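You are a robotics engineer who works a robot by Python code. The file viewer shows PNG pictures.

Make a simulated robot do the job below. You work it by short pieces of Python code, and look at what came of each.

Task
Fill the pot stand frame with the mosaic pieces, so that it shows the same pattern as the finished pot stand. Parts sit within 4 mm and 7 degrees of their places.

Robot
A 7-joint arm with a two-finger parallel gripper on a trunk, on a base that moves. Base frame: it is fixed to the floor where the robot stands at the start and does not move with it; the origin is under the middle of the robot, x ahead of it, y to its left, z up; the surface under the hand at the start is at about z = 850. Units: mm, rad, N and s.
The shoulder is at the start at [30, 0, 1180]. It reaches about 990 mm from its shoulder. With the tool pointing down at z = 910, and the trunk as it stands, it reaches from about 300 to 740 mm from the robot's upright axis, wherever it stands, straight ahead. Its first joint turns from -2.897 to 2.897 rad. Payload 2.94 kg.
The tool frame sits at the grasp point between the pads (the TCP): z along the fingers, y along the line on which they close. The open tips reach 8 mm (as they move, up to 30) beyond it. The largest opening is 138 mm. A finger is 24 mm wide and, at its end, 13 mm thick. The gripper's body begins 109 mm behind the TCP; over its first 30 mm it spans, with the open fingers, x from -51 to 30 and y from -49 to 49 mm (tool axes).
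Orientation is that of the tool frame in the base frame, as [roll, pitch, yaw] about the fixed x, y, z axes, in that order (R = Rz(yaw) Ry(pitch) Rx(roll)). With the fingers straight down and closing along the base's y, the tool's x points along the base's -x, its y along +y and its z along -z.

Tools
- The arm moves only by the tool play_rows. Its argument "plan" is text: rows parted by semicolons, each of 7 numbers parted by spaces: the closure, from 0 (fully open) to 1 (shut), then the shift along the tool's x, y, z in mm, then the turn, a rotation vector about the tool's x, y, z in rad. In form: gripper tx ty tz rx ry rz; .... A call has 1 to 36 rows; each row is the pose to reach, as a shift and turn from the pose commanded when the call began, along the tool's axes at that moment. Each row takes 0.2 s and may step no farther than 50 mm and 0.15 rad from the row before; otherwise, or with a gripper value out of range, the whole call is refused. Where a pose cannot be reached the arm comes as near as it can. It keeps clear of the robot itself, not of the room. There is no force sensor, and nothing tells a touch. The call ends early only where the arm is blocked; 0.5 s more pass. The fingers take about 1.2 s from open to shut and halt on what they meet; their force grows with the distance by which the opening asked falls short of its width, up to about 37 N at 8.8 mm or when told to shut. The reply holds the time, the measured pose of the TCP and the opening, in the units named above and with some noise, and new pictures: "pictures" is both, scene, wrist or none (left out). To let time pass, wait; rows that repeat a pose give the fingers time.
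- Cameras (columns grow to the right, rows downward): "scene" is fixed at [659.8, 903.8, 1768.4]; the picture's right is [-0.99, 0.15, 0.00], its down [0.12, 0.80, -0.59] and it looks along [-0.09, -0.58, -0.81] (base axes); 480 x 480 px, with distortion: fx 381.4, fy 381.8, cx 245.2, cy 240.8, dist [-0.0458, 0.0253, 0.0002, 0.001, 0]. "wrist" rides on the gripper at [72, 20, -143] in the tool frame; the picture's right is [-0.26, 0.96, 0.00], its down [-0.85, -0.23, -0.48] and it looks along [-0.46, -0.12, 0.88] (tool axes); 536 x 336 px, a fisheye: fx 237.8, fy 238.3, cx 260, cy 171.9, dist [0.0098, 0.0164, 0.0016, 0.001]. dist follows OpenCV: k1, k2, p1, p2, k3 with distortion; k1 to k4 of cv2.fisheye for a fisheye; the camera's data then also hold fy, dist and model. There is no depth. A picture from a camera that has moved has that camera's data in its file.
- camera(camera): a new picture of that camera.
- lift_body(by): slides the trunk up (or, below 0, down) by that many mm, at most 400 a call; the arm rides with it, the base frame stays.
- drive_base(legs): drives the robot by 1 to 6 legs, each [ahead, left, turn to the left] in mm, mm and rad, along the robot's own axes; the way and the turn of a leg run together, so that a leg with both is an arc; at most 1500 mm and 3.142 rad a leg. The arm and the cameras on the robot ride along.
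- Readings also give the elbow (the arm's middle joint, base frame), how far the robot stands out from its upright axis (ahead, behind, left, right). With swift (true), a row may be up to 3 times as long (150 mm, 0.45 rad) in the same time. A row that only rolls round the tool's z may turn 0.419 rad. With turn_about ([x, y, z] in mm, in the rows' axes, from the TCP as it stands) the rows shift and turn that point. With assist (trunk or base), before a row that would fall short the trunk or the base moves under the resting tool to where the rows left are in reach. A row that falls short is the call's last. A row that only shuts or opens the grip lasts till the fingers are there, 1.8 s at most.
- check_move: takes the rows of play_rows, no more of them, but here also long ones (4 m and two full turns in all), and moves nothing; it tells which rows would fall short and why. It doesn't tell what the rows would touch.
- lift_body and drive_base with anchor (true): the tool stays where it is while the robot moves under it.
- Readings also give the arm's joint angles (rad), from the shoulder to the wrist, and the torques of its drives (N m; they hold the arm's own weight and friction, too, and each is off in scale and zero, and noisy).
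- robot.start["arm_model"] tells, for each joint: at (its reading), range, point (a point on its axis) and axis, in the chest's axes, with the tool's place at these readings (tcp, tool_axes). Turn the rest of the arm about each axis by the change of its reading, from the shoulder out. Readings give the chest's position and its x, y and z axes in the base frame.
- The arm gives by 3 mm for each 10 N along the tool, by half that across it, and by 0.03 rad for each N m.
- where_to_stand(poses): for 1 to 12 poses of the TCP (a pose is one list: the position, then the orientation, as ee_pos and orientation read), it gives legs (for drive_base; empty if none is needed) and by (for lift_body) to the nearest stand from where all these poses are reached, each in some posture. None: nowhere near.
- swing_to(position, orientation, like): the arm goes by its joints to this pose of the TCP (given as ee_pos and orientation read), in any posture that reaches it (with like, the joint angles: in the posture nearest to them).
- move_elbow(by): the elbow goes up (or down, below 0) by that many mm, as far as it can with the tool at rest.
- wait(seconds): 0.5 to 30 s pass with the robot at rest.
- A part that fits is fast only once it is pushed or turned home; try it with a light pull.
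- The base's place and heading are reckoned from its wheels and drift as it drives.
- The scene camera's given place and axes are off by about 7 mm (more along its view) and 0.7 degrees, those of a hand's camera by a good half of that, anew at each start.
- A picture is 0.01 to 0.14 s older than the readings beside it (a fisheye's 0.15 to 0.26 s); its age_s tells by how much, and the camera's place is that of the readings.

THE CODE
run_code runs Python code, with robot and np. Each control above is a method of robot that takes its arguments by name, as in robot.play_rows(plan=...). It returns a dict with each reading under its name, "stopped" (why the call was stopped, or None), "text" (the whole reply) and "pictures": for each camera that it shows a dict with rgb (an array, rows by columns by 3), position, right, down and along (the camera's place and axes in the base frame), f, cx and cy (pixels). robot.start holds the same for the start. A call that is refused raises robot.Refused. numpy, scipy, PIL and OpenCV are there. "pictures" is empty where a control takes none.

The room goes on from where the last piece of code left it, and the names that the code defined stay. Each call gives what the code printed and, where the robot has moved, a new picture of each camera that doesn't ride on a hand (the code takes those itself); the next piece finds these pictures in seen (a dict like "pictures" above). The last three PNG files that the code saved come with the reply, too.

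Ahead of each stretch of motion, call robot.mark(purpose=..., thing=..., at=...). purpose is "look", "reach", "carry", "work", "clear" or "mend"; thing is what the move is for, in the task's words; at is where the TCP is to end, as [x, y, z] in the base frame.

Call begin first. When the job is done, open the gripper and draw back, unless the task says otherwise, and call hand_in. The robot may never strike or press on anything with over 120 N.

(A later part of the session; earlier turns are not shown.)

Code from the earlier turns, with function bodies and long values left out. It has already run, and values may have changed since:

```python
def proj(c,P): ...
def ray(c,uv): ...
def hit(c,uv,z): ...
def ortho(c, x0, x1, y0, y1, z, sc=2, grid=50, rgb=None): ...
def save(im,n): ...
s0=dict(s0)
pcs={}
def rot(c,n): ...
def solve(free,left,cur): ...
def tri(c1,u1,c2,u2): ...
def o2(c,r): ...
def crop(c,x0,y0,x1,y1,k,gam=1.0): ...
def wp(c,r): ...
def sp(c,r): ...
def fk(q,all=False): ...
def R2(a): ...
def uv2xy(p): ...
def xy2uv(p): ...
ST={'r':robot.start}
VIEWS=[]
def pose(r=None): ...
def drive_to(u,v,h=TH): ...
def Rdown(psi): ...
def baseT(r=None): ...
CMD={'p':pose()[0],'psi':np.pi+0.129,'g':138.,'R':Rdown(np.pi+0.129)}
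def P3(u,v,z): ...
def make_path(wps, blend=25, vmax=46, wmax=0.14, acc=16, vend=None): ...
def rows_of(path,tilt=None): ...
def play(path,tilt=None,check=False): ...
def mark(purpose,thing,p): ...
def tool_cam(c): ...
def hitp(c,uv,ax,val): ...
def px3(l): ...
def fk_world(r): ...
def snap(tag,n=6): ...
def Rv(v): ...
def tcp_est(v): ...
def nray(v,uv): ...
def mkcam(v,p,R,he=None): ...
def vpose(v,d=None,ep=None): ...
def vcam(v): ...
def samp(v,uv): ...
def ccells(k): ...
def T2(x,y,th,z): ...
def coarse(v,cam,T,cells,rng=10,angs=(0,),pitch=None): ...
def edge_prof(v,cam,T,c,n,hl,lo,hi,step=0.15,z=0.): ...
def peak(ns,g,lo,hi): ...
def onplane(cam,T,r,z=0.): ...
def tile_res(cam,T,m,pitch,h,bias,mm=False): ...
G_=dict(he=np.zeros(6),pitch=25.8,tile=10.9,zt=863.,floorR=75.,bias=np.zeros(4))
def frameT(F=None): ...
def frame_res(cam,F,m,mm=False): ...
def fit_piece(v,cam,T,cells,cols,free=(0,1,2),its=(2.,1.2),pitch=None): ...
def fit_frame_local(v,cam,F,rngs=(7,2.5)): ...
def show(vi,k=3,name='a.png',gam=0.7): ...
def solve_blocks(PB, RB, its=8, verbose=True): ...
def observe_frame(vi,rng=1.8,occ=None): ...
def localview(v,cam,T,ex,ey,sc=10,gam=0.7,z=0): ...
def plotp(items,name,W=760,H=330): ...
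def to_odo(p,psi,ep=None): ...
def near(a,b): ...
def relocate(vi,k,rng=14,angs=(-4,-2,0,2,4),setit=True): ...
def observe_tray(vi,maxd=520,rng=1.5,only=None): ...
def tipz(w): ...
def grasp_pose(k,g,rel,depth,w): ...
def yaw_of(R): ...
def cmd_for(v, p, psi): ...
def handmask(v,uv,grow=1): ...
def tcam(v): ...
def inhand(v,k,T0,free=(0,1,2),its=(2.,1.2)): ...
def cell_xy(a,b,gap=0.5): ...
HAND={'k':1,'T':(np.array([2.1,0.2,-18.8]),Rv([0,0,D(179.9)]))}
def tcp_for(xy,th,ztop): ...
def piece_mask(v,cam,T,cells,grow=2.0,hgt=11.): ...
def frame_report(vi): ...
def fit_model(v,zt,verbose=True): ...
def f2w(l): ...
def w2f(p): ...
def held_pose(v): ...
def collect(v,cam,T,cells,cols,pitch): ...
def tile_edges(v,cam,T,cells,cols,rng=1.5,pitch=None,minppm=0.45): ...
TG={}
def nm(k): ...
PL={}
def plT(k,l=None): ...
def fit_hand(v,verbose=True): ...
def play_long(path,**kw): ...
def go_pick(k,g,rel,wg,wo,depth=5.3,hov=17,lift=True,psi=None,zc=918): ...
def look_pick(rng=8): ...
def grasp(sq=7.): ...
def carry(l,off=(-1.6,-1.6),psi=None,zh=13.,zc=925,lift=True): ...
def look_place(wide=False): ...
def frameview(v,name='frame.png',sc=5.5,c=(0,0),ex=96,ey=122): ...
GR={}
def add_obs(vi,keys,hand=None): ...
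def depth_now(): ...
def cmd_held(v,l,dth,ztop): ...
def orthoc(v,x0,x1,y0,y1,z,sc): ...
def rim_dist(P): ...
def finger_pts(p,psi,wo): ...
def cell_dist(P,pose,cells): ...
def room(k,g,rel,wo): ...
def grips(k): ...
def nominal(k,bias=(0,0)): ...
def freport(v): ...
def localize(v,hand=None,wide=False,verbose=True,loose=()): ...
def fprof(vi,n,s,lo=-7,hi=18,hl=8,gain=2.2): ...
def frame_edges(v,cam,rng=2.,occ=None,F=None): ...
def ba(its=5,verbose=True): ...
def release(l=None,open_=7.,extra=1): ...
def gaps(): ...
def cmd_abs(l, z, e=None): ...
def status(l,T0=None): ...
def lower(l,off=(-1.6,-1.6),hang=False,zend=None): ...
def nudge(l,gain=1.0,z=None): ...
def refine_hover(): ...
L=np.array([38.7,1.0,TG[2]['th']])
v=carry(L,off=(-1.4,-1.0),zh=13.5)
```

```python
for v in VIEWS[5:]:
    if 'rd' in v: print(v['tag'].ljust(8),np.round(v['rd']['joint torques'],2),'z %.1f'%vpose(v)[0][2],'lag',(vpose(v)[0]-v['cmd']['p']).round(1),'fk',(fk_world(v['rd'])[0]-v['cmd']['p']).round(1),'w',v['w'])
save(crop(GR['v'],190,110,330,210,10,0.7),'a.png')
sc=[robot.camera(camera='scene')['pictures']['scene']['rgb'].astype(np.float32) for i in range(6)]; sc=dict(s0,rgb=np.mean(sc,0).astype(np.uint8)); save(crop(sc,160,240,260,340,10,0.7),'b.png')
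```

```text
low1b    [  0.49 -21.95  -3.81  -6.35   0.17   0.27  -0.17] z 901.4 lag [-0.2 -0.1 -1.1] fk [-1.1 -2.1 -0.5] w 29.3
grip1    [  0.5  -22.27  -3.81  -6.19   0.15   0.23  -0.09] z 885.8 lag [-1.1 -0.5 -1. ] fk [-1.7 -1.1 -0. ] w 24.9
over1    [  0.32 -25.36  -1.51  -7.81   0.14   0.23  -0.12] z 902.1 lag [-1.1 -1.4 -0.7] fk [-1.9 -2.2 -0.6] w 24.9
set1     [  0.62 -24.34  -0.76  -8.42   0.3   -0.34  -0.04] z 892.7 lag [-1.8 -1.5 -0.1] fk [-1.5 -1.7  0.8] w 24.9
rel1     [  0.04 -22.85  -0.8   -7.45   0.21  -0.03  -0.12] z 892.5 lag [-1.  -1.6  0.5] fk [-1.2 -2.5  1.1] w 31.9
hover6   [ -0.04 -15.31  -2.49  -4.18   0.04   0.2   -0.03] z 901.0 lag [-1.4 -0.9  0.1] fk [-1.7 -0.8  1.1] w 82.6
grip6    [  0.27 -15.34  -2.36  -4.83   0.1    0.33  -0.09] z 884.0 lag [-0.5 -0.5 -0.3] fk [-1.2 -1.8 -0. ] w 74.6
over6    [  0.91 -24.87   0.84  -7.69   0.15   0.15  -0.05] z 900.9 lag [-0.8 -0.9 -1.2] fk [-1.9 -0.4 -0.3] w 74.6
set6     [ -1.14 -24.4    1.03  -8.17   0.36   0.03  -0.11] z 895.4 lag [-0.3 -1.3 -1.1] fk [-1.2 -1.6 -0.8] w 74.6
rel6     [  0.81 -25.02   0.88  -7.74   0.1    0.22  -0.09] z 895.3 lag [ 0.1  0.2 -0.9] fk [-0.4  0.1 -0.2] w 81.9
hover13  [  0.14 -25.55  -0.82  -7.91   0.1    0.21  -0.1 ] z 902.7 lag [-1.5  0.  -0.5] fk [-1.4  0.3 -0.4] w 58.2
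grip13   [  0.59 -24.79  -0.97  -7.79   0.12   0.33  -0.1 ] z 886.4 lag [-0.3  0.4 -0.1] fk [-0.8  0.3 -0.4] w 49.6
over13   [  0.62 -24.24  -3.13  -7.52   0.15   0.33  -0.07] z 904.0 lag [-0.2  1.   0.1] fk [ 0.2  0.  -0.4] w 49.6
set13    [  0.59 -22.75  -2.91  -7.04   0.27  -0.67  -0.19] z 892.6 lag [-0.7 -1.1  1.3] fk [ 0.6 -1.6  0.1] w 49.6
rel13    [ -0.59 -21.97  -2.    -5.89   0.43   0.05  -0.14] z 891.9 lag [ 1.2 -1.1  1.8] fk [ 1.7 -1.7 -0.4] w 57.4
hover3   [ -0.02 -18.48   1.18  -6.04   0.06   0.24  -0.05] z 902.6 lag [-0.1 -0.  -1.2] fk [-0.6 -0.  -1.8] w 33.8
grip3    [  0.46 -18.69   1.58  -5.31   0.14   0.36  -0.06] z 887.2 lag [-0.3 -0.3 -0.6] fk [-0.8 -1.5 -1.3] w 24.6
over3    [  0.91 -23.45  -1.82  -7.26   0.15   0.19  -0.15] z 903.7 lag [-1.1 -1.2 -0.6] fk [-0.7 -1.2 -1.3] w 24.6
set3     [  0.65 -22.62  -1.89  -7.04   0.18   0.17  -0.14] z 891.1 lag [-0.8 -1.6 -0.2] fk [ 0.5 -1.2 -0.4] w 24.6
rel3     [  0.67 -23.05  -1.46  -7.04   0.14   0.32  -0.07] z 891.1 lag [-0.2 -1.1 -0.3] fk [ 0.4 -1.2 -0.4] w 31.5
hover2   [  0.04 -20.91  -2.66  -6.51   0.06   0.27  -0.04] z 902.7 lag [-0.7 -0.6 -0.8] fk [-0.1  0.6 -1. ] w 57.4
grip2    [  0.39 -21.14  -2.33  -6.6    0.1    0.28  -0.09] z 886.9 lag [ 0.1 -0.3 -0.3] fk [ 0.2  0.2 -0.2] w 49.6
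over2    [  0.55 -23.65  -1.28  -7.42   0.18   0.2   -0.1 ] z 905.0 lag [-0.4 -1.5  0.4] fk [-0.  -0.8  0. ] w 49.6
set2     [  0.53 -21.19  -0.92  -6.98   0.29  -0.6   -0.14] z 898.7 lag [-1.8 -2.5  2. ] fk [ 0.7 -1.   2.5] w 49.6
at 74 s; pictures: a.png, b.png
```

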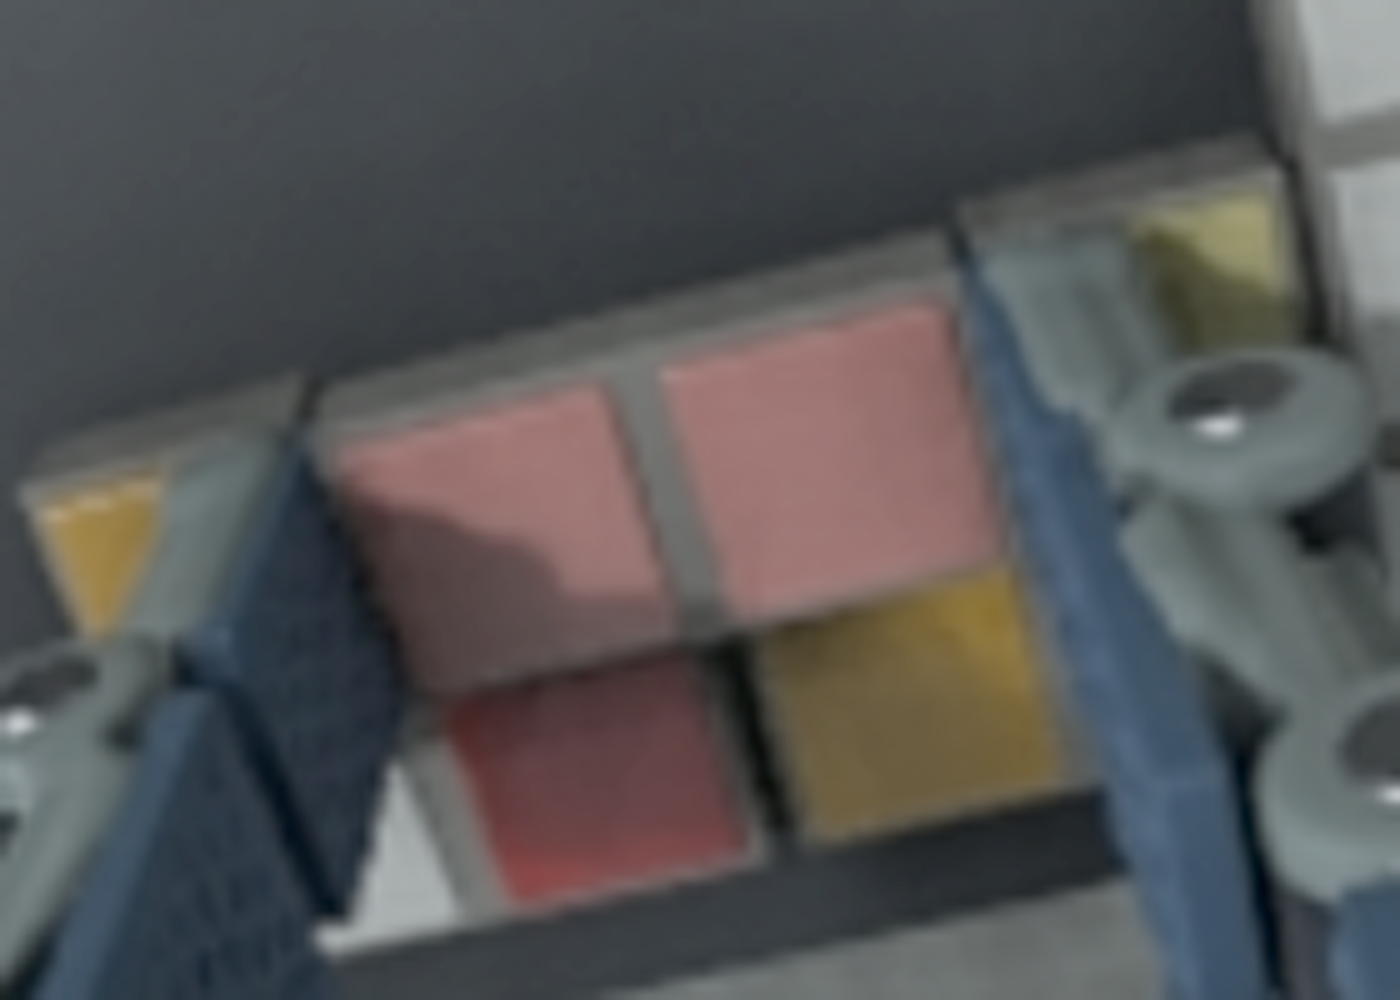

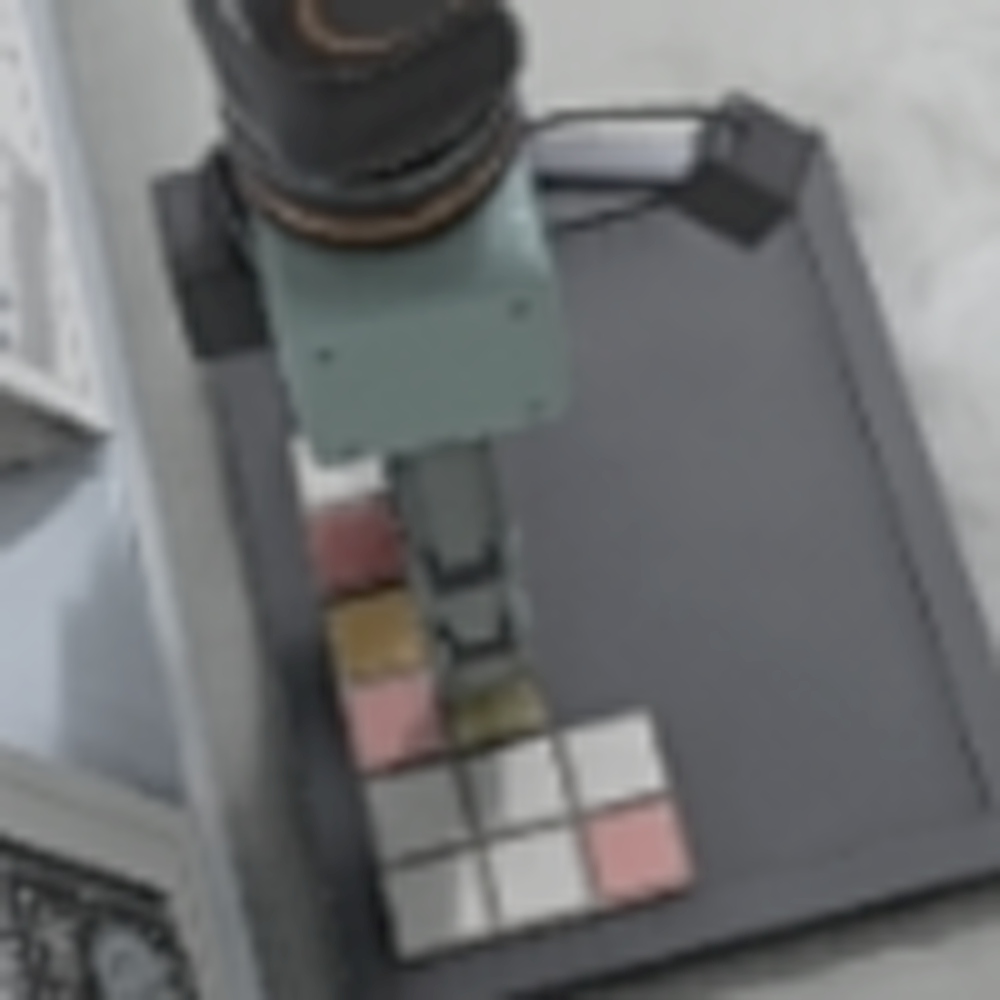

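```python
TIPX=2.9
def zhang(): return depth_now()+TIPX+0.8
def zrim(): return max(0.6,depth_now()+TIPX+0.8-(G_['zf']-G_['F'][3]))
GR['z']=G_['zf']+zhang(); print(zhang())
p=CMD['p']+[0,0,2.7]; mark('carry',nm(2),p)
play([np.r_[p,CMD['psi'],CMD['g']]]*2); e=status(L); print(ST['r']['joint torques'])
```

```text
8.40977723795425
t 74.8 rows 2 uvz [737.3 327.4 900.2] err [ 0.5 -0.   0.9] rot [1. 5. 3.] w 49.6 q [-0.46  1.13 -0.22  0.93  0.23  1.1   0.29] 
frame n [5, 16, 12, 26] rms 0.12 d [-0.29 -1.56 -0.64] [-0.4 -1.8 -3.6] pieces {1: 24, 6: 17}
held err [ 0.28 -0.35 -0.69 -0.06] z 7.7 slip [-0.01 -0.    0.03] lag [-0.25 -1.57 -0.62] w 49.6
[1.13, -24.0, -1.58, -8.14, 0.17, -0.16, -0.16]
at 75 s; pictures: scene
```

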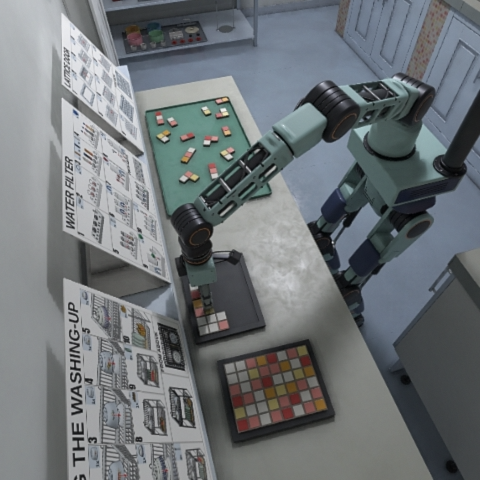

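```python
def release(open_=6.,dz=0.5):
    v=GR['v']; k=HAND['k']; p,ps=CMD['p']+[0,0,dz],CMD['psi']
    o,Rp=held_pose(v); l0=np.r_[w2f(o),near(yaw_of(Rp)-G_['F'][2],TG[k]['th'])]
    mark('clear',nm(k),p)
    play([np.r_[p,ps,HAND['w']+open_]]*2)
    v=snap('rel%d'%k,8); PL[k]=l0.copy(); HAND.clear(); localize(v,loose=(k,)); GR['v']=v
    if k in v['pl']:
        l,f=v['pl'][k]; PL[k]=l; print('placed',k,l[:2].round(2),'vs held',(l-l0)[:2].round(2),'%.2f deg'%np.degrees(l[2]-l0[2]),'n',f['n'],'rms %.2f'%f['rms'])
        fz=fit_piece(v,vcam(v),f['T'],ccells(k),pcs[k]['col'],(0,1,2,3),(1.5,)); 
        if fz: print('  height by size %.1f +- %.1f'%(fz['T'][0][2]-G_['zf'],fz['sd'][3]))
    else: print('NOT SEEN',k)
    frameview(v); gaps(); return v
v=release()
```

```text
t 75.5 rows 2 uvz [737.3 327.3 900.3] err [ 0.5 -0.1  0.5] rot [ 1. -7.  1.] w 55.6 q [-0.47  1.13 -0.22  0.95  0.22  1.08  0.29] 
frame n [6, 14, 11, 26] rms 0.12 d [-0.45 -0.83 -0.71] [ 0.5  0.  -1.4] pieces {1: 24, 6: 14, 13: 8, 3: 9, 2: 16}
  p13 moved [0.08 0.42] 0.09 deg n 8 rms 0.25
  p2 moved [-0.97  0.05] -2.11 deg n 16 rms 0.16
placed 2 [38.01  0.7 ] vs held [-0.97  0.05] -2.11 deg n 16 rms 0.16
  height by size -2.6 +- 0.7
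gaps {(1, 'left'): [0.7, 0.6, 0.5], (1, 'far'): [0.6], (6, 1, 'b'): [0.1, 0.1, 0.1], (6, 'far'): [0.7], (13, 'far'): [0.4, 0.5], (13, 6, 'b'): [1.0, 1.1], (3, 2, 'b'): [2.8], (3, 'far'): [0.3, 0.1], (3, 13, 'b'): [3.3], (2, 13, 'a'): [0.6], (2, 13, 'b'): [0.8], (2, 3, 'a'): [1.9]}
bias {1: [0.5, 0.6, 0.2], 6: [0.4, 1.2, 0.2], 13: [0.6, 0.9, 0.4], 3: [0.9, -1.6, -0.6], 2: [0.3, 0.7, -2.2]}
at 76 s; pictures: scene, frame.png
```

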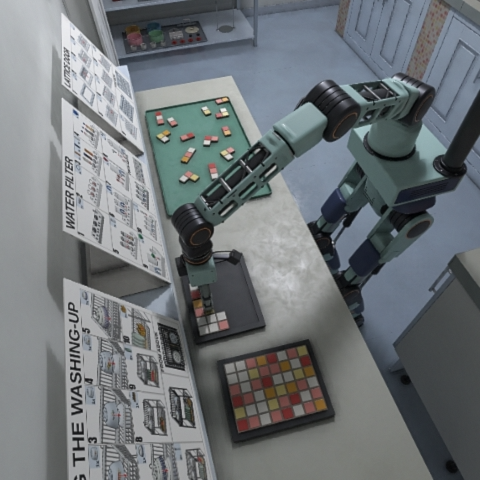

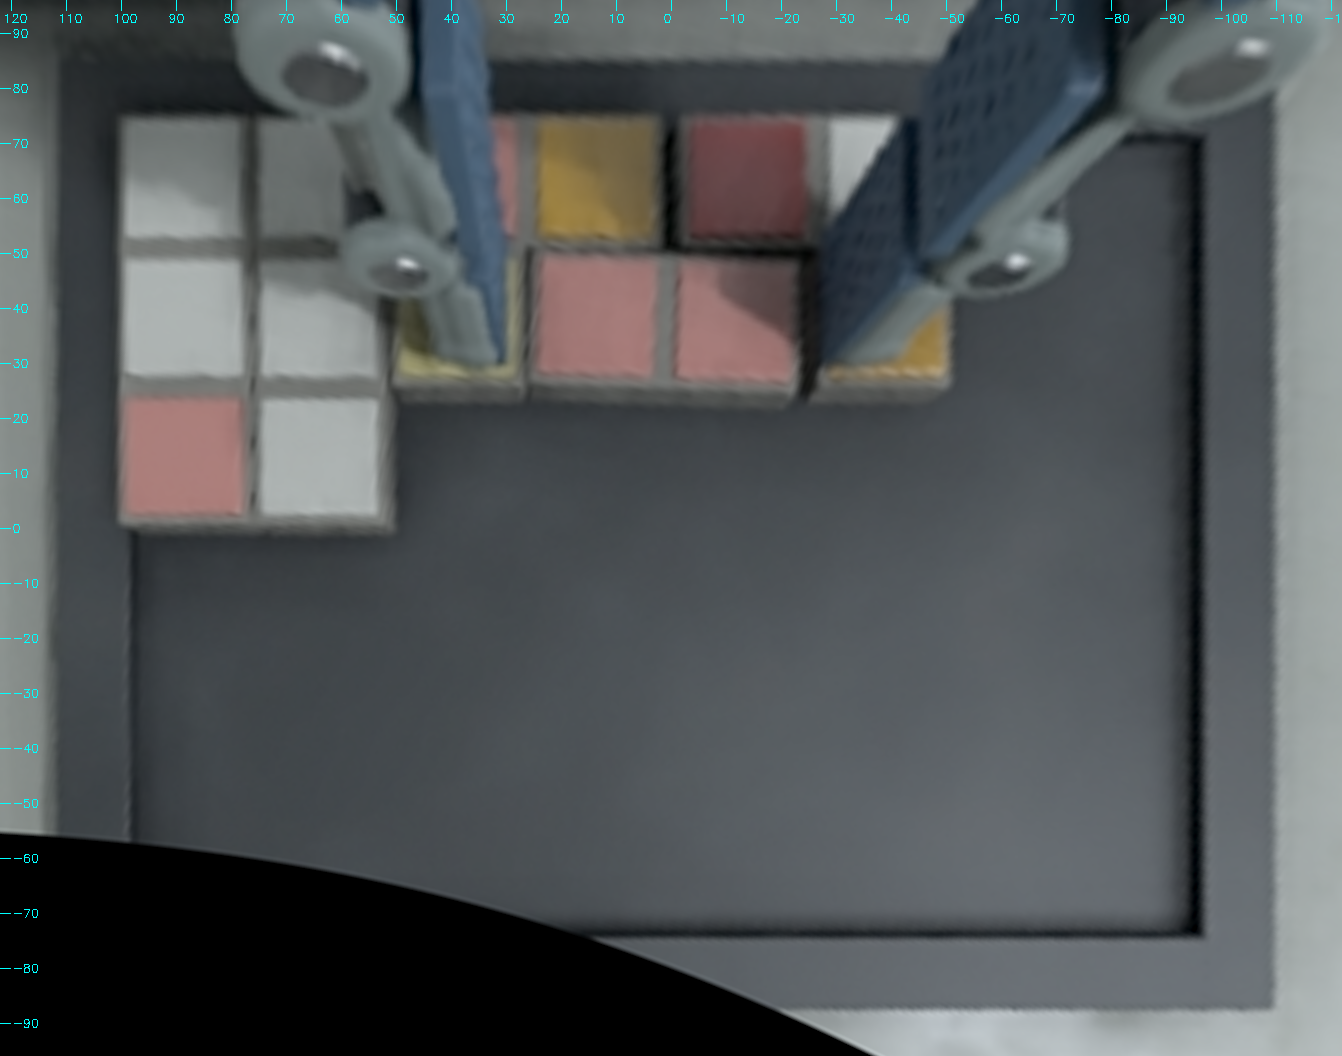

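```python
f=go_pick(4,(-4.19,8.38-2.5),-np.pi/2,49.6,58,depth=4.4)
```

```text
t 78.8 rows 14 uvz [ 691.7 -131.   903.5] err [ 0.5 -0.5 -0.6] rot [-0. -1.  1.] w 57.8 q [ 0.14  1.   -0.39  1.25  0.4   0.97  0.31] 
piece 4 score 33 n 24 rms 0.10 shift [-0.4 -0.1  0.2]
at 79 s; pictures: scene, pick.png
```

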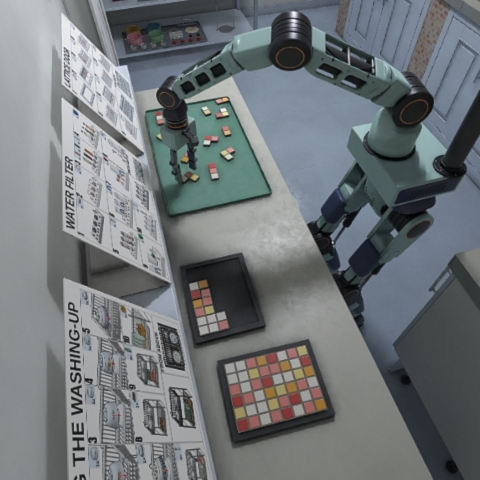

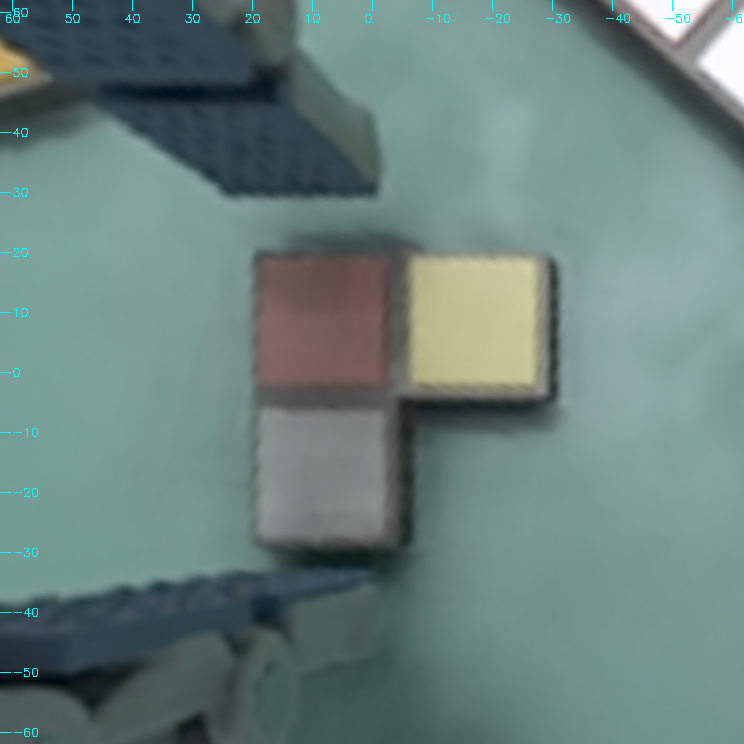

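```python
refine_hover()
grasp()
L=nominal(4,(0.5,1.8)); print(L)
v=carry(L,off=(-1.0,-3.4),zh=13.5); frameview(v); gaps()
```

```text
hover lag [ 0.14 -0.61 -0.72] zt 867.95 zf 872.24 [4, 5]
corr [ -0.2   0.6 -16.3] 0.0 deg
t 80.8 rows 6 uvz [ 691.6 -130.2  885.4] err [ 0.4 -0.3 -2.4] rot [-0. -1.  1.] w 49.7 q [ 0.15  1.03 -0.38  1.25  0.41  0.94  0.31] 
in hand [  6.34   4.46 -18.7 ] dy 0.07 dz -0.13 dyaw 0.07 n 19 rms 0.10
depth 4.8 w 49.7
[ 54.99166667 -69.45833333   0.        ]
t 85.9 rows 23 uvz [744.7 257.4 901.9] err [ 0.6 -0.7 -2.5] rot [-1.  0. -4.] w 49.7 q [-0.2   1.07  0.12  1.04 -0.12  1.04 -1.22] 
in hand [  6.97   4.05 -18.27] dy -0.34 dz 0.30 dyaw -0.10 n 20 rms 0.16
frame n [8, 3, 37, 25] rms 0.13 d [ 0.52 -1.33 -0.01] [ 0.5  0.7 -0.4] pieces {13: 24, 3: 15, 2: 13}
held at [ 53.82 -75.66] z 12.3 yaw -0.43 w 49.7
gaps {(1, 'left'): [0.7, 0.6, 0.5], (1, 'far'): [0.6], (6, 1, 'b'): [0.1, 0.1, 0.1], (6, 'far'): [0.7], (13, 'far'): [0.3, 0.4], (13, 6, 'b'): [1.0, 1.0], (3, 2, 'b'): [2.9], (3, 'far'): [0.5, 0.2], (3, 13, 'b'): [3.3], (2, 13, 'a'): [0.9], (2, 13, 'b'): [0.8], (2, 3, 'a'): [1.9]}
bias {1: [0.5, 0.6, 0.2], 6: [0.4, 1.2, 0.2], 13: [0.7, 0.9, 0.3], 3: [0.7, -1.6, -0.5], 2: [0.1, 0.7, -2.2]}
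at 86 s; pictures: scene, grip.png, frame.png
```

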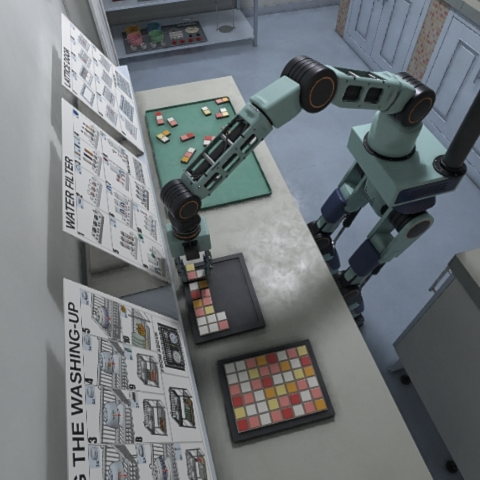

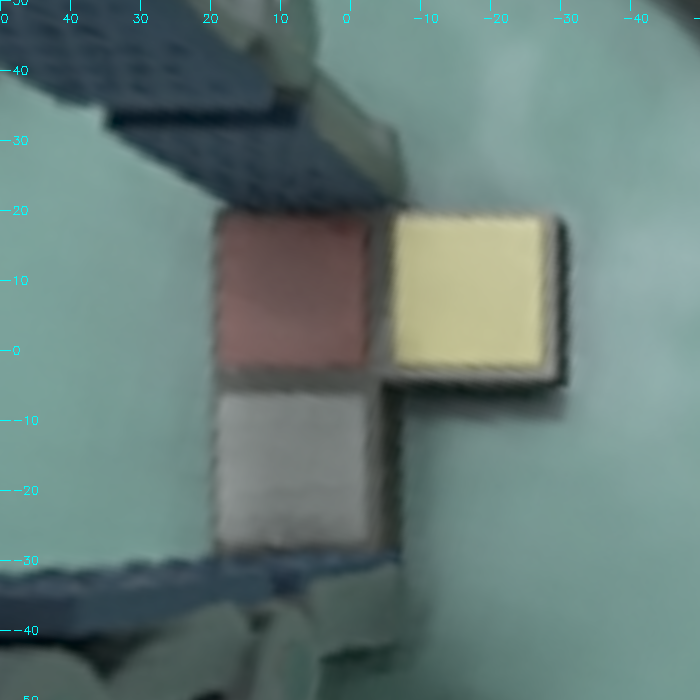

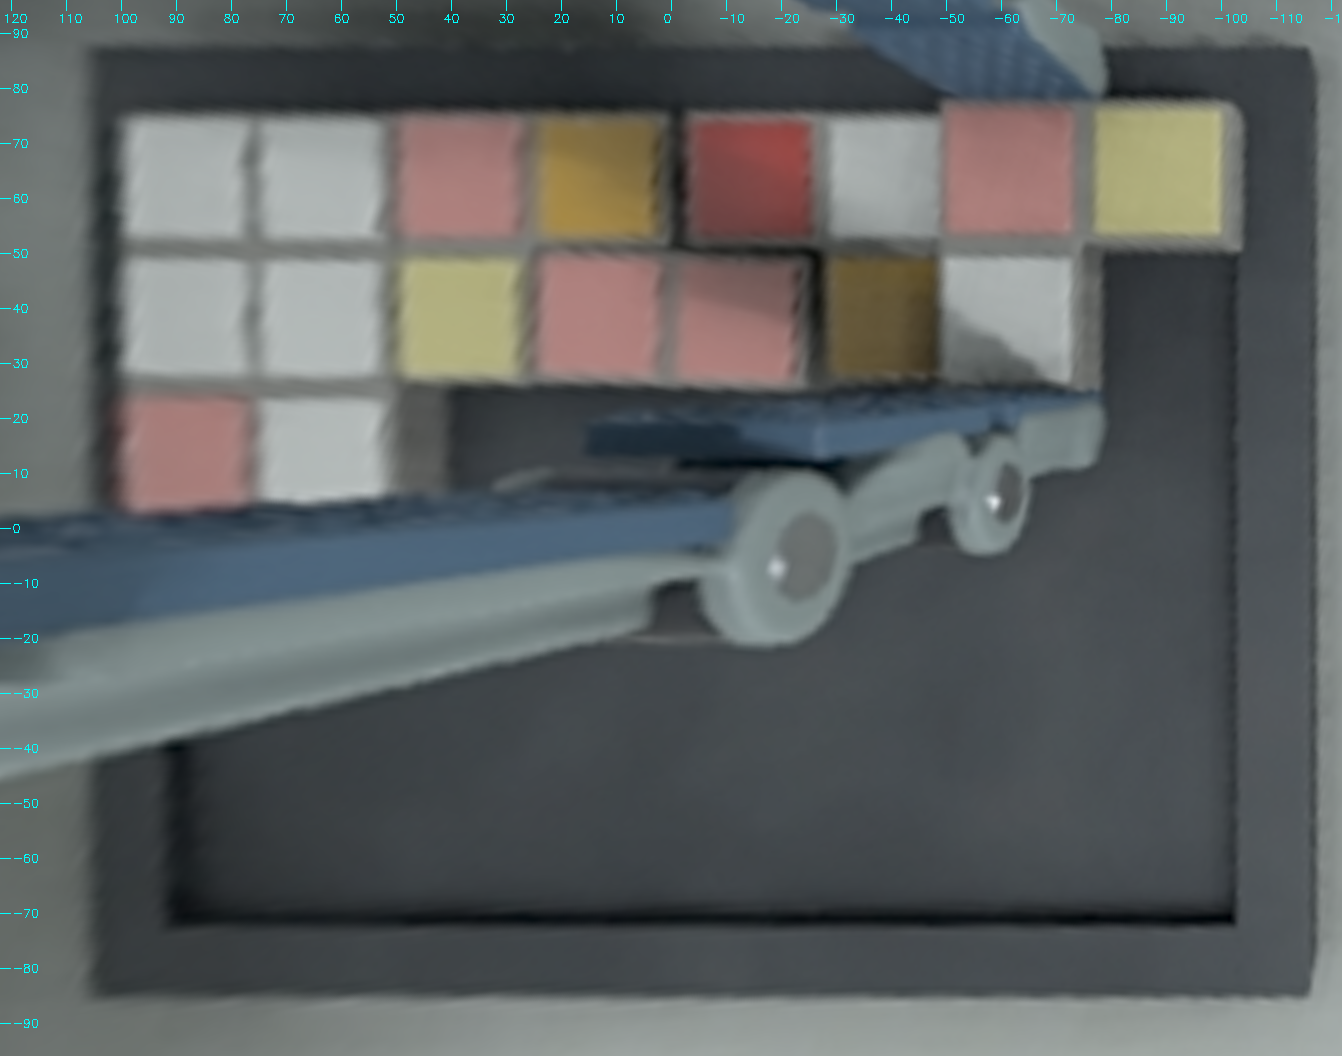

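```python
def zrim(): return max(0.6,depth_now()+TIPX+0.9-(G_['zf']-G_['F'][3]))
def slide(l,wps,step=2.2,zstep=3.5):
    # wps: (da, db, z above the finished top) against the target l
    v=GR['v']; l=np.array(l,float); g=CMD['g']; rows=[]; last=CMD['p']
    for da,db,z in wps:
        p,ps=cmd_held(v,l[:2]+[da,db],l[2],G_['zf']+z); d=p-last
        n=max(1,int(np.ceil(max(np.linalg.norm(d[:2])/step,abs(d[2])/zstep))))
        for i in range(n):
            f=(i+1)/n; rows.append(np.r_[last+d*[min(1,2*f),min(1,2*f),f] if abs(d[2])>3 else last+d*f,ps,g])
        last=p
    GR['z']=G_['zf']+wps[-1][2]; mark('carry',nm(HAND['k']),last); play(rows); e=status(l); print('tq',ST['r']['joint torques']); return e
print(zrim())
e=slide(L,[(-1.2,-4.6,6.3),(-1.2,-0.1,6.3),(-1.2,-0.1,zrim()),(0,0,zrim())]); frameview(GR['v'],c=(38,-40),ex=60,ey=80,sc=8); gaps()
```

```text
2.5422357736420977
t 87.7 rows 8 uvz [745.7 263.2 893.4] err [ 0.4 -1.  -1.2] rot [-1.  1. -1.] w 49.7 q [-0.21  1.09  0.12  1.02 -0.12  1.03 -1.22] 
frame n [6, 3, 37, 25] rms 0.07 d [-1.21 -1.23 -0.11] [ 0.5  0.7 -1.3] pieces {13: 24, 3: 9, 2: 14}
  p2 moved [-0.04  0.6 ] 0.18 deg n 14 rms 0.22
held err [-1.4   0.7   0.4   0.12] z 2.9 slip [-0.13  0.   -0.06] lag [-0.94 -1.71 -1.11] w 49.7
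tq [0.5, -23.37, 0.91, -7.74, 0.13, 0.34, -0.16]
gaps {(1, 'left'): [0.7, 0.6, 0.5], (1, 'far'): [0.6], (6, 1, 'b'): [0.1, 0.1, 0.1], (6, 'far'): [0.7], (13, 'far'): [0.3, 0.4], (13, 6, 'b'): [0.9, 0.9], (3, 2, 'b'): [3.6], (3, 'far'): [0.6, 0.4], (3, 13, 'b'): [3.6], (2, 13, 'a'): [1.0], (2, 13, 'b'): [0.4], (2, 3, 'a'): [1.8]}
bias {1: [0.5, 0.6, 0.2], 6: [0.4, 1.2, 0.2], 13: [0.7, 1.1, 0.3], 3: [0.6, -1.8, -0.6], 2: [0.0, 1.3, -2.0]}
at 88 s; pictures: scene, frame.png
```

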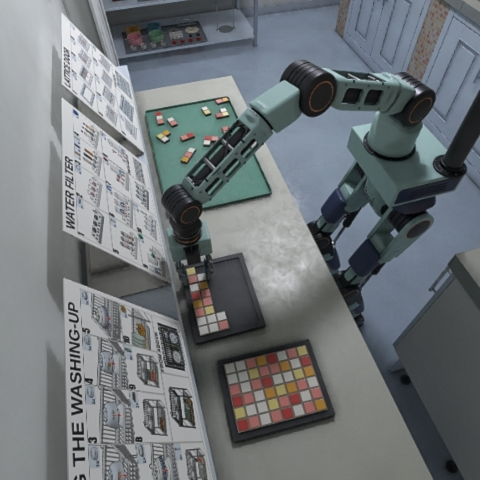

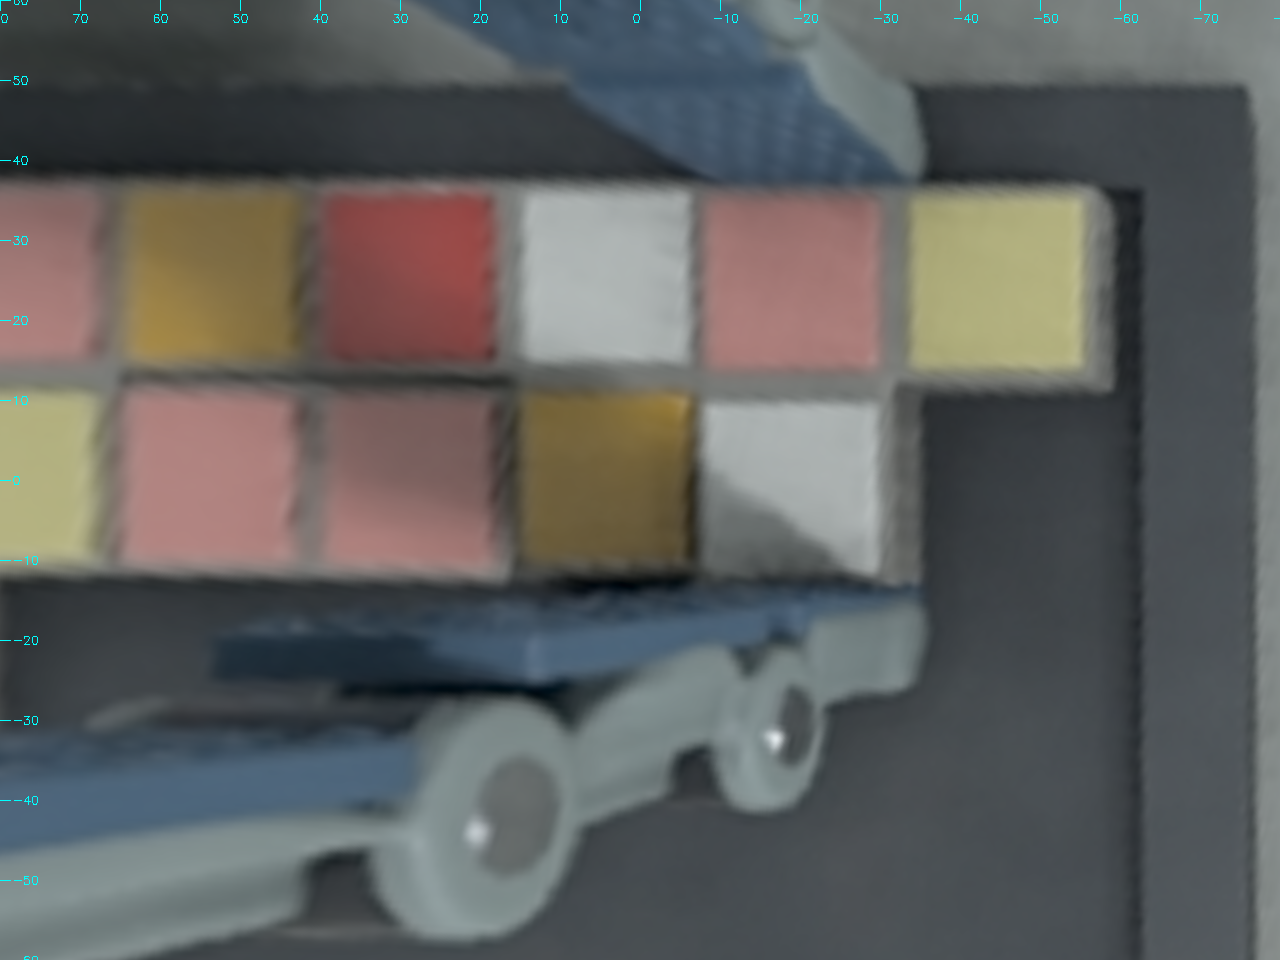

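```python
def nominal(k,bias=(0,0)):
    ab=TG[k]['ab'].mean(0); return np.array([(ab[0]-2.5)*25.2+bias[0],(ab[1]-3.5)*25.2+bias[1],TG[k]['th']])
PL[3][1]+=3.6; localize(GR['v'],HAND,loose=(3,2),verbose=2); gaps()
L=nominal(4,(0.3,1.4))
e=nudge(L); gaps(); print(ST['r']['joint torques'])
```

```text
frame n [6, 3, 37, 25] rms 0.07 d [-1.24 -1.22 -0.08] [ 0.7  0.3 -1.3] pieces {13: 24, 3: 18, 2: 14}
  p13 moved [-0.    0.09] -0.02 deg n 24 rms 0.15
  p3 moved [-0.04  0.13] -0.02 deg n 18 rms 0.21
  p2 moved [0.02 0.15] 0.67 deg n 14 rms 0.24
gaps {(1, 'left'): [0.7, 0.6, 0.5], (1, 'far'): [0.6], (6, 1, 'b'): [0.1, 0.1, 0.1], (6, 'far'): [0.7], (13, 'far'): [0.3, 0.4], (13, 6, 'b'): [0.8, 0.8], (3, 2, 'b'): [0.0], (3, 'far'): [0.7, 0.4], (3, 13, 'b'): [-0.0], (2, 13, 'a'): [1.1], (2, 13, 'b'): [0.3], (2, 3, 'a'): [1.6]}
bias {1: [0.4, 0.5, 0.2], 6: [0.3, 1.1, 0.2], 13: [0.6, 1.1, 0.2], 3: [0.4, 2.0, -0.6], 2: [-0.0, 1.5, -1.3]}
nudge [ 1.46 -1.11  0.  ] 0.00
t 88.3 rows 2 uvz [744.4 261.8 893. ] err [-2.2 -1.5 -1.6] rot [-1.  1. -1.] w 49.7 q [-0.21  1.09  0.12  1.02 -0.12  1.03 -1.22] 
frame n [7, 3, 37, 25] rms 0.09 d [-0.75  0.14 -0.32] [ 0.9  0.4 -0.8] pieces {13: 24, 3: 18, 2: 13}
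held err [-0.4   0.92  0.51  0.12] z 3.1 slip [0.01 0.01 0.02] lag [-1.49 -0.82 -1.02] w 49.7
gaps {(1, 'left'): [0.7, 0.6, 0.5], (1, 'far'): [0.6], (6, 1, 'b'): [0.1, 0.1, 0.1], (6, 'far'): [0.7], (13, 'far'): [0.3, 0.4], (13, 6, 'b'): [0.8, 0.8], (3, 2, 'b'): [0.1], (3, 'far'): [0.6, 0.3], (3, 13, 'b'): [-0.1], (2, 13, 'a'): [1.1], (2, 13, 'b'): [0.2], (2, 3, 'a'): [1.7]}
bias {1: [0.4, 0.5, 0.2], 6: [0.3, 1.1, 0.2], 13: [0.6, 1.1, 0.2], 3: [0.5, 2.0, -0.6], 2: [-0.1, 1.5, -1.3]}
[0.64, -23.0, 0.65, -7.39, 0.13, 0.27, -0.09]
at 88 s; pictures: scene
```

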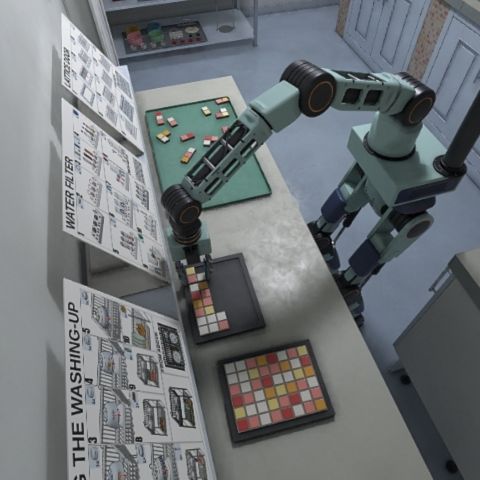

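```python
v=release(dz=0)
f=go_pick(10,(0,0),0,24.6,33,depth=4.0)
```

```text
t 89.0 rows 2 uvz [746.2 262.4 894.3] err [-0.5 -0.6 -0.3] rot [-1. -1. -3.] w 55.9 q [-0.21  1.09  0.12  1.02 -0.12  1.04 -1.22] 
frame n [7, 3, 37, 25] rms 0.10 d [-0.48 -1.34 -0.19] [ 1.   0.2 -0.4] pieces {13: 24, 3: 24, 2: 16, 4: 24}
  p4 moved [ 0.5  -1.32] -0.28 deg n 24 rms 0.10
placed 4 [ 54.99 -70.4 ] vs held [ 0.5  -1.32] -0.28 deg n 24 rms 0.10
  height by size -0.4 +- 0.4
gaps {(1, 'left'): [0.7, 0.6, 0.5], (1, 'far'): [0.6], (6, 1, 'b'): [0.1, 0.1, 0.1], (6, 'far'): [0.7], (13, 'far'): [0.3, 0.4], (13, 6, 'b'): [0.7, 0.8], (3, 2, 'b'): [0.0], (3, 'far'): [0.6, 0.4], (3, 13, 'b'): [-0.1], (2, 13, 'a'): [1.1], (2, 13, 'b'): [0.2], (2, 3, 'a'): [1.6], (4, 3, 'b'): [2.0, 1.8], (4, 'far'): [0.6, 0.6], (4, 'right'): [2.0]}
bias {1: [0.4, 0.5, 0.2], 6: [0.3, 1.1, 0.2], 13: [0.6, 1.1, 0.2], 3: [0.4, 2.1, -0.6], 2: [-0.0, 1.6, -1.3], 4: [0.4, 1.0, -0.2]}
t 93.0 rows 18 uvz [ 644.1 -335.2  903.1] err [-1.7 -0.  -1.7] rot [ 2. -0. -0.] w 33.6 q [ 0.62  1.18 -0.15  0.82  0.16  1.16 -0.97] 
piece 10 score 50 n 16 rms 0.19 shift [ 0.1 -1.8  0.7]
at 93 s; pictures: scene, frame.png, pick.png
```

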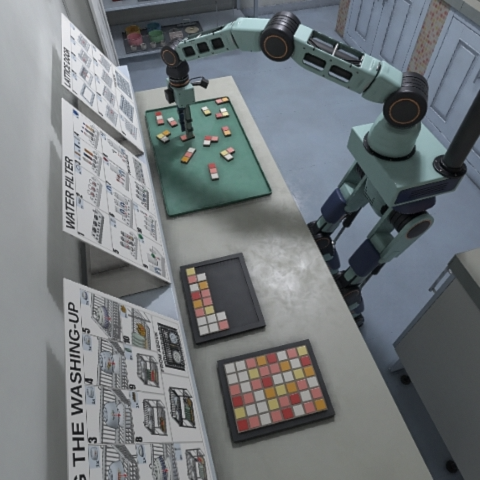

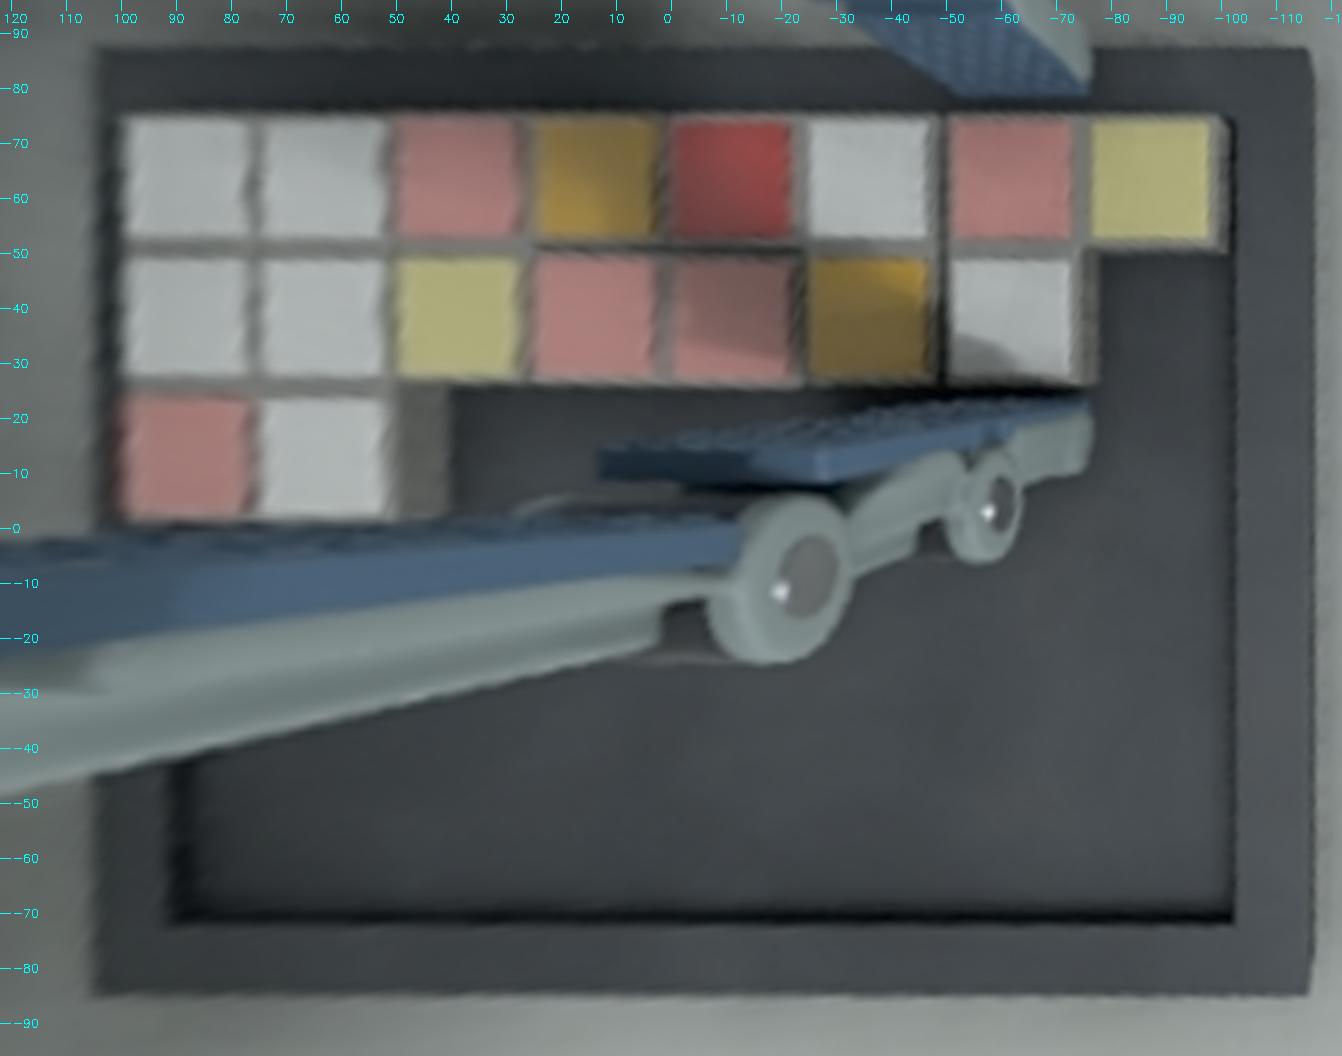

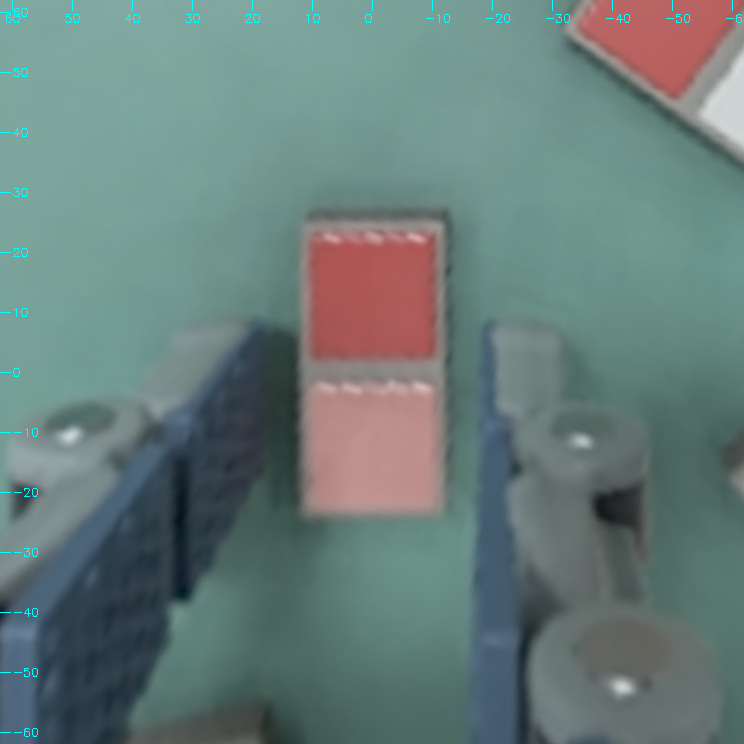

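```python
refine_hover()
grasp()
L=nominal(10,(0.9,1.4)); print(L)
v=carry(L,off=(-1.0,-0.6),zh=13.5); frameview(v)
```

```text
hover lag [-1.35  0.56 -0.49] zt 867.76 zf 872.12 [7, 8, 9, 10, 12, 15, 17]
corr [  1.8  -1.3 -16.7] 0.7 deg
t 95.0 rows 6 uvz [ 646.8 -337.6  889.6] err [-0.5 -0.7  1.5] rot [ 2. -1. -1.] w 24.8 q [ 0.62  1.21 -0.15  0.79  0.16  1.15 -0.98] 
in hand [ -0.54   0.2  -20.79] dy -0.00 dz 0.03 dyaw -0.00 n 7 rms 0.37
depth 3.1 w 24.8
[13.5        26.6        -1.57079633]
t 99.4 rows 20 uvz [709.3 350.  906.5] err [-0.3 -1.3  0.1] rot [ 9. -3. -5.] w 24.8 q [-0.34  1.05  0.14  1.07 -0.14  1.03 -1.05] 
in hand [ -0.39   0.2  -20.75] dy 0.00 dz 0.06 dyaw -0.02 n 7 rms 0.31
frame n [15, 8, 31, 3] rms 0.13 d [ 0.73 -2.25  1.46] [0.6 0.6 0.6] pieces {1: 9, 13: 6, 3: 24, 2: 11, 4: 24}
held at [12.78 23.17] z 15.4 yaw -0.22 w 24.8
at 99 s; pictures: scene, grip.png, frame.png
```

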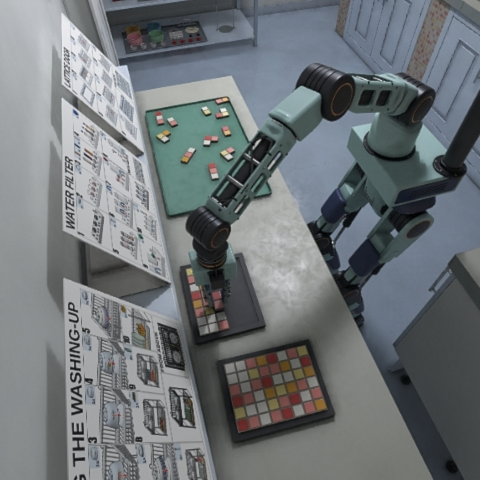

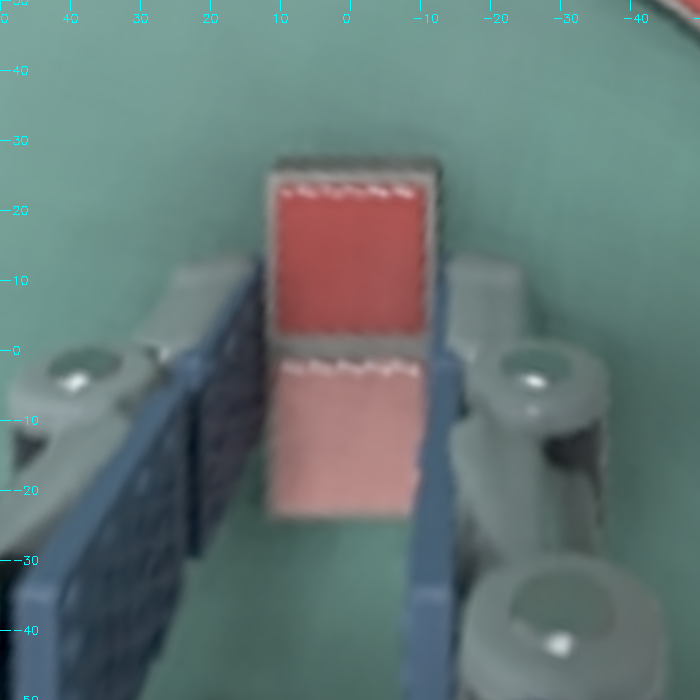

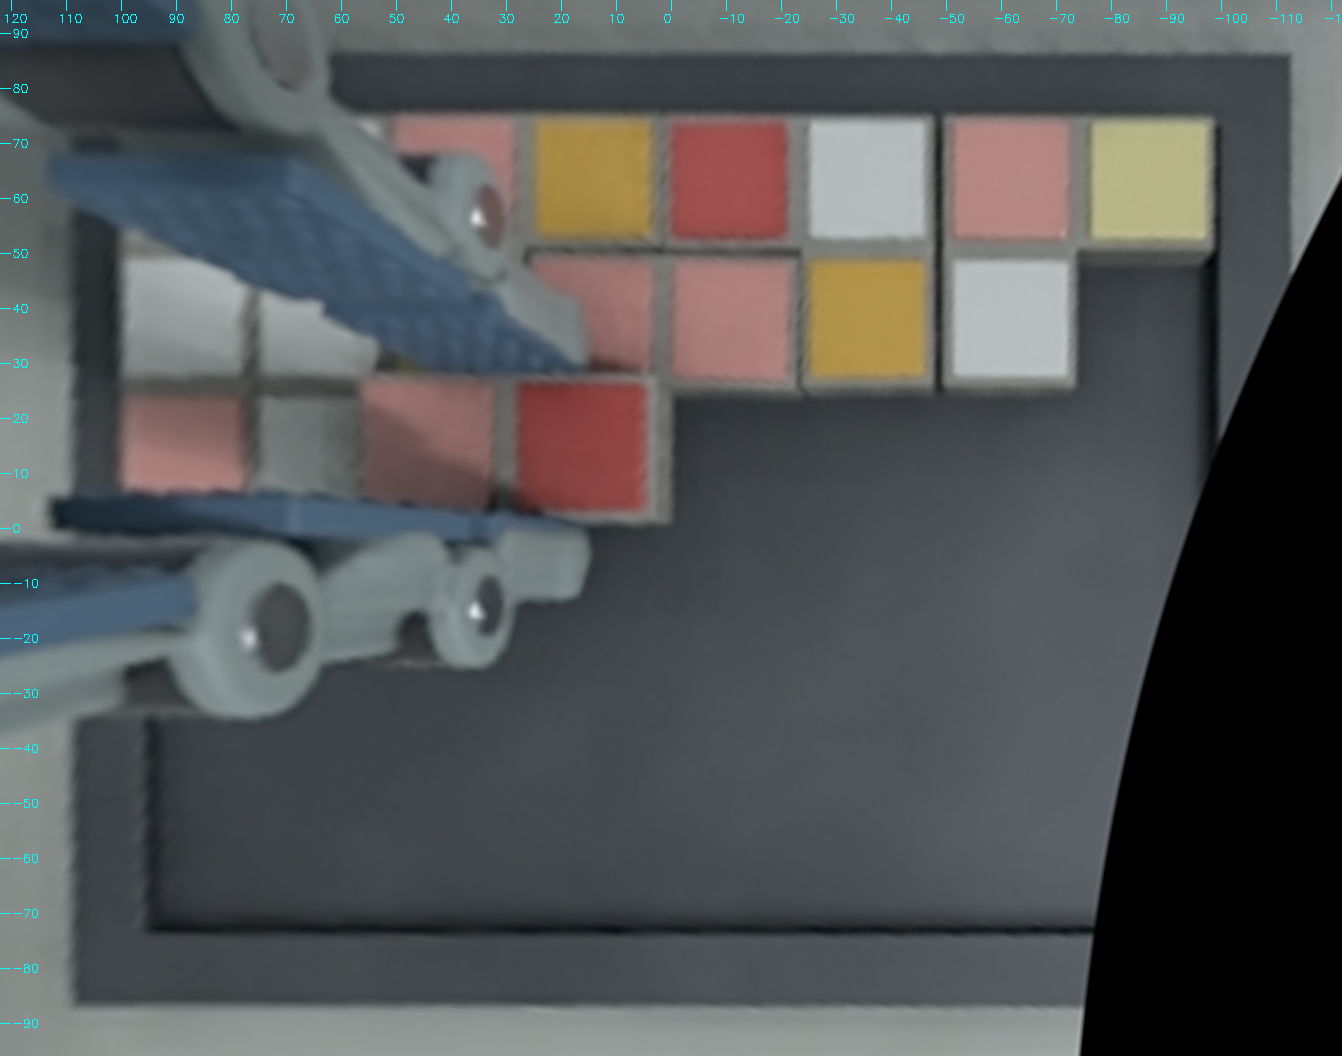

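```python
print(zhang())
e=slide(L,[(-1.0,-2.2,zhang()),(0,0,zhang())]); frameview(GR['v'],c=(20,20),ex=60,ey=80,sc=8)
```

```text
6.817053022860983
t 100.6 rows 5 uvz [708.9 353.2 897.9] err [-1.5 -1.6  0.1] rot [-4. -3.  3.] w 24.8 q [-0.35  1.08  0.14  1.04 -0.15  1.03 -1.05] 
frame n [14, 8, 31, 1] rms 0.18 d [ 0.21 -1.56  0.56] [ 2.2  0.7 -0.6] pieces {1: 8, 13: 7, 3: 24, 2: 11, 4: 24}
held err [-1.07 -0.46 -1.31  0.29] z 5.5 slip [ 0.12 -0.    0.03] lag [-0.54 -3.05  0.55] w 24.8
tq [-0.48, -21.74, 1.01, -7.69, 0.29, -0.06, -0.09]
at 101 s; pictures: scene, frame.png
```

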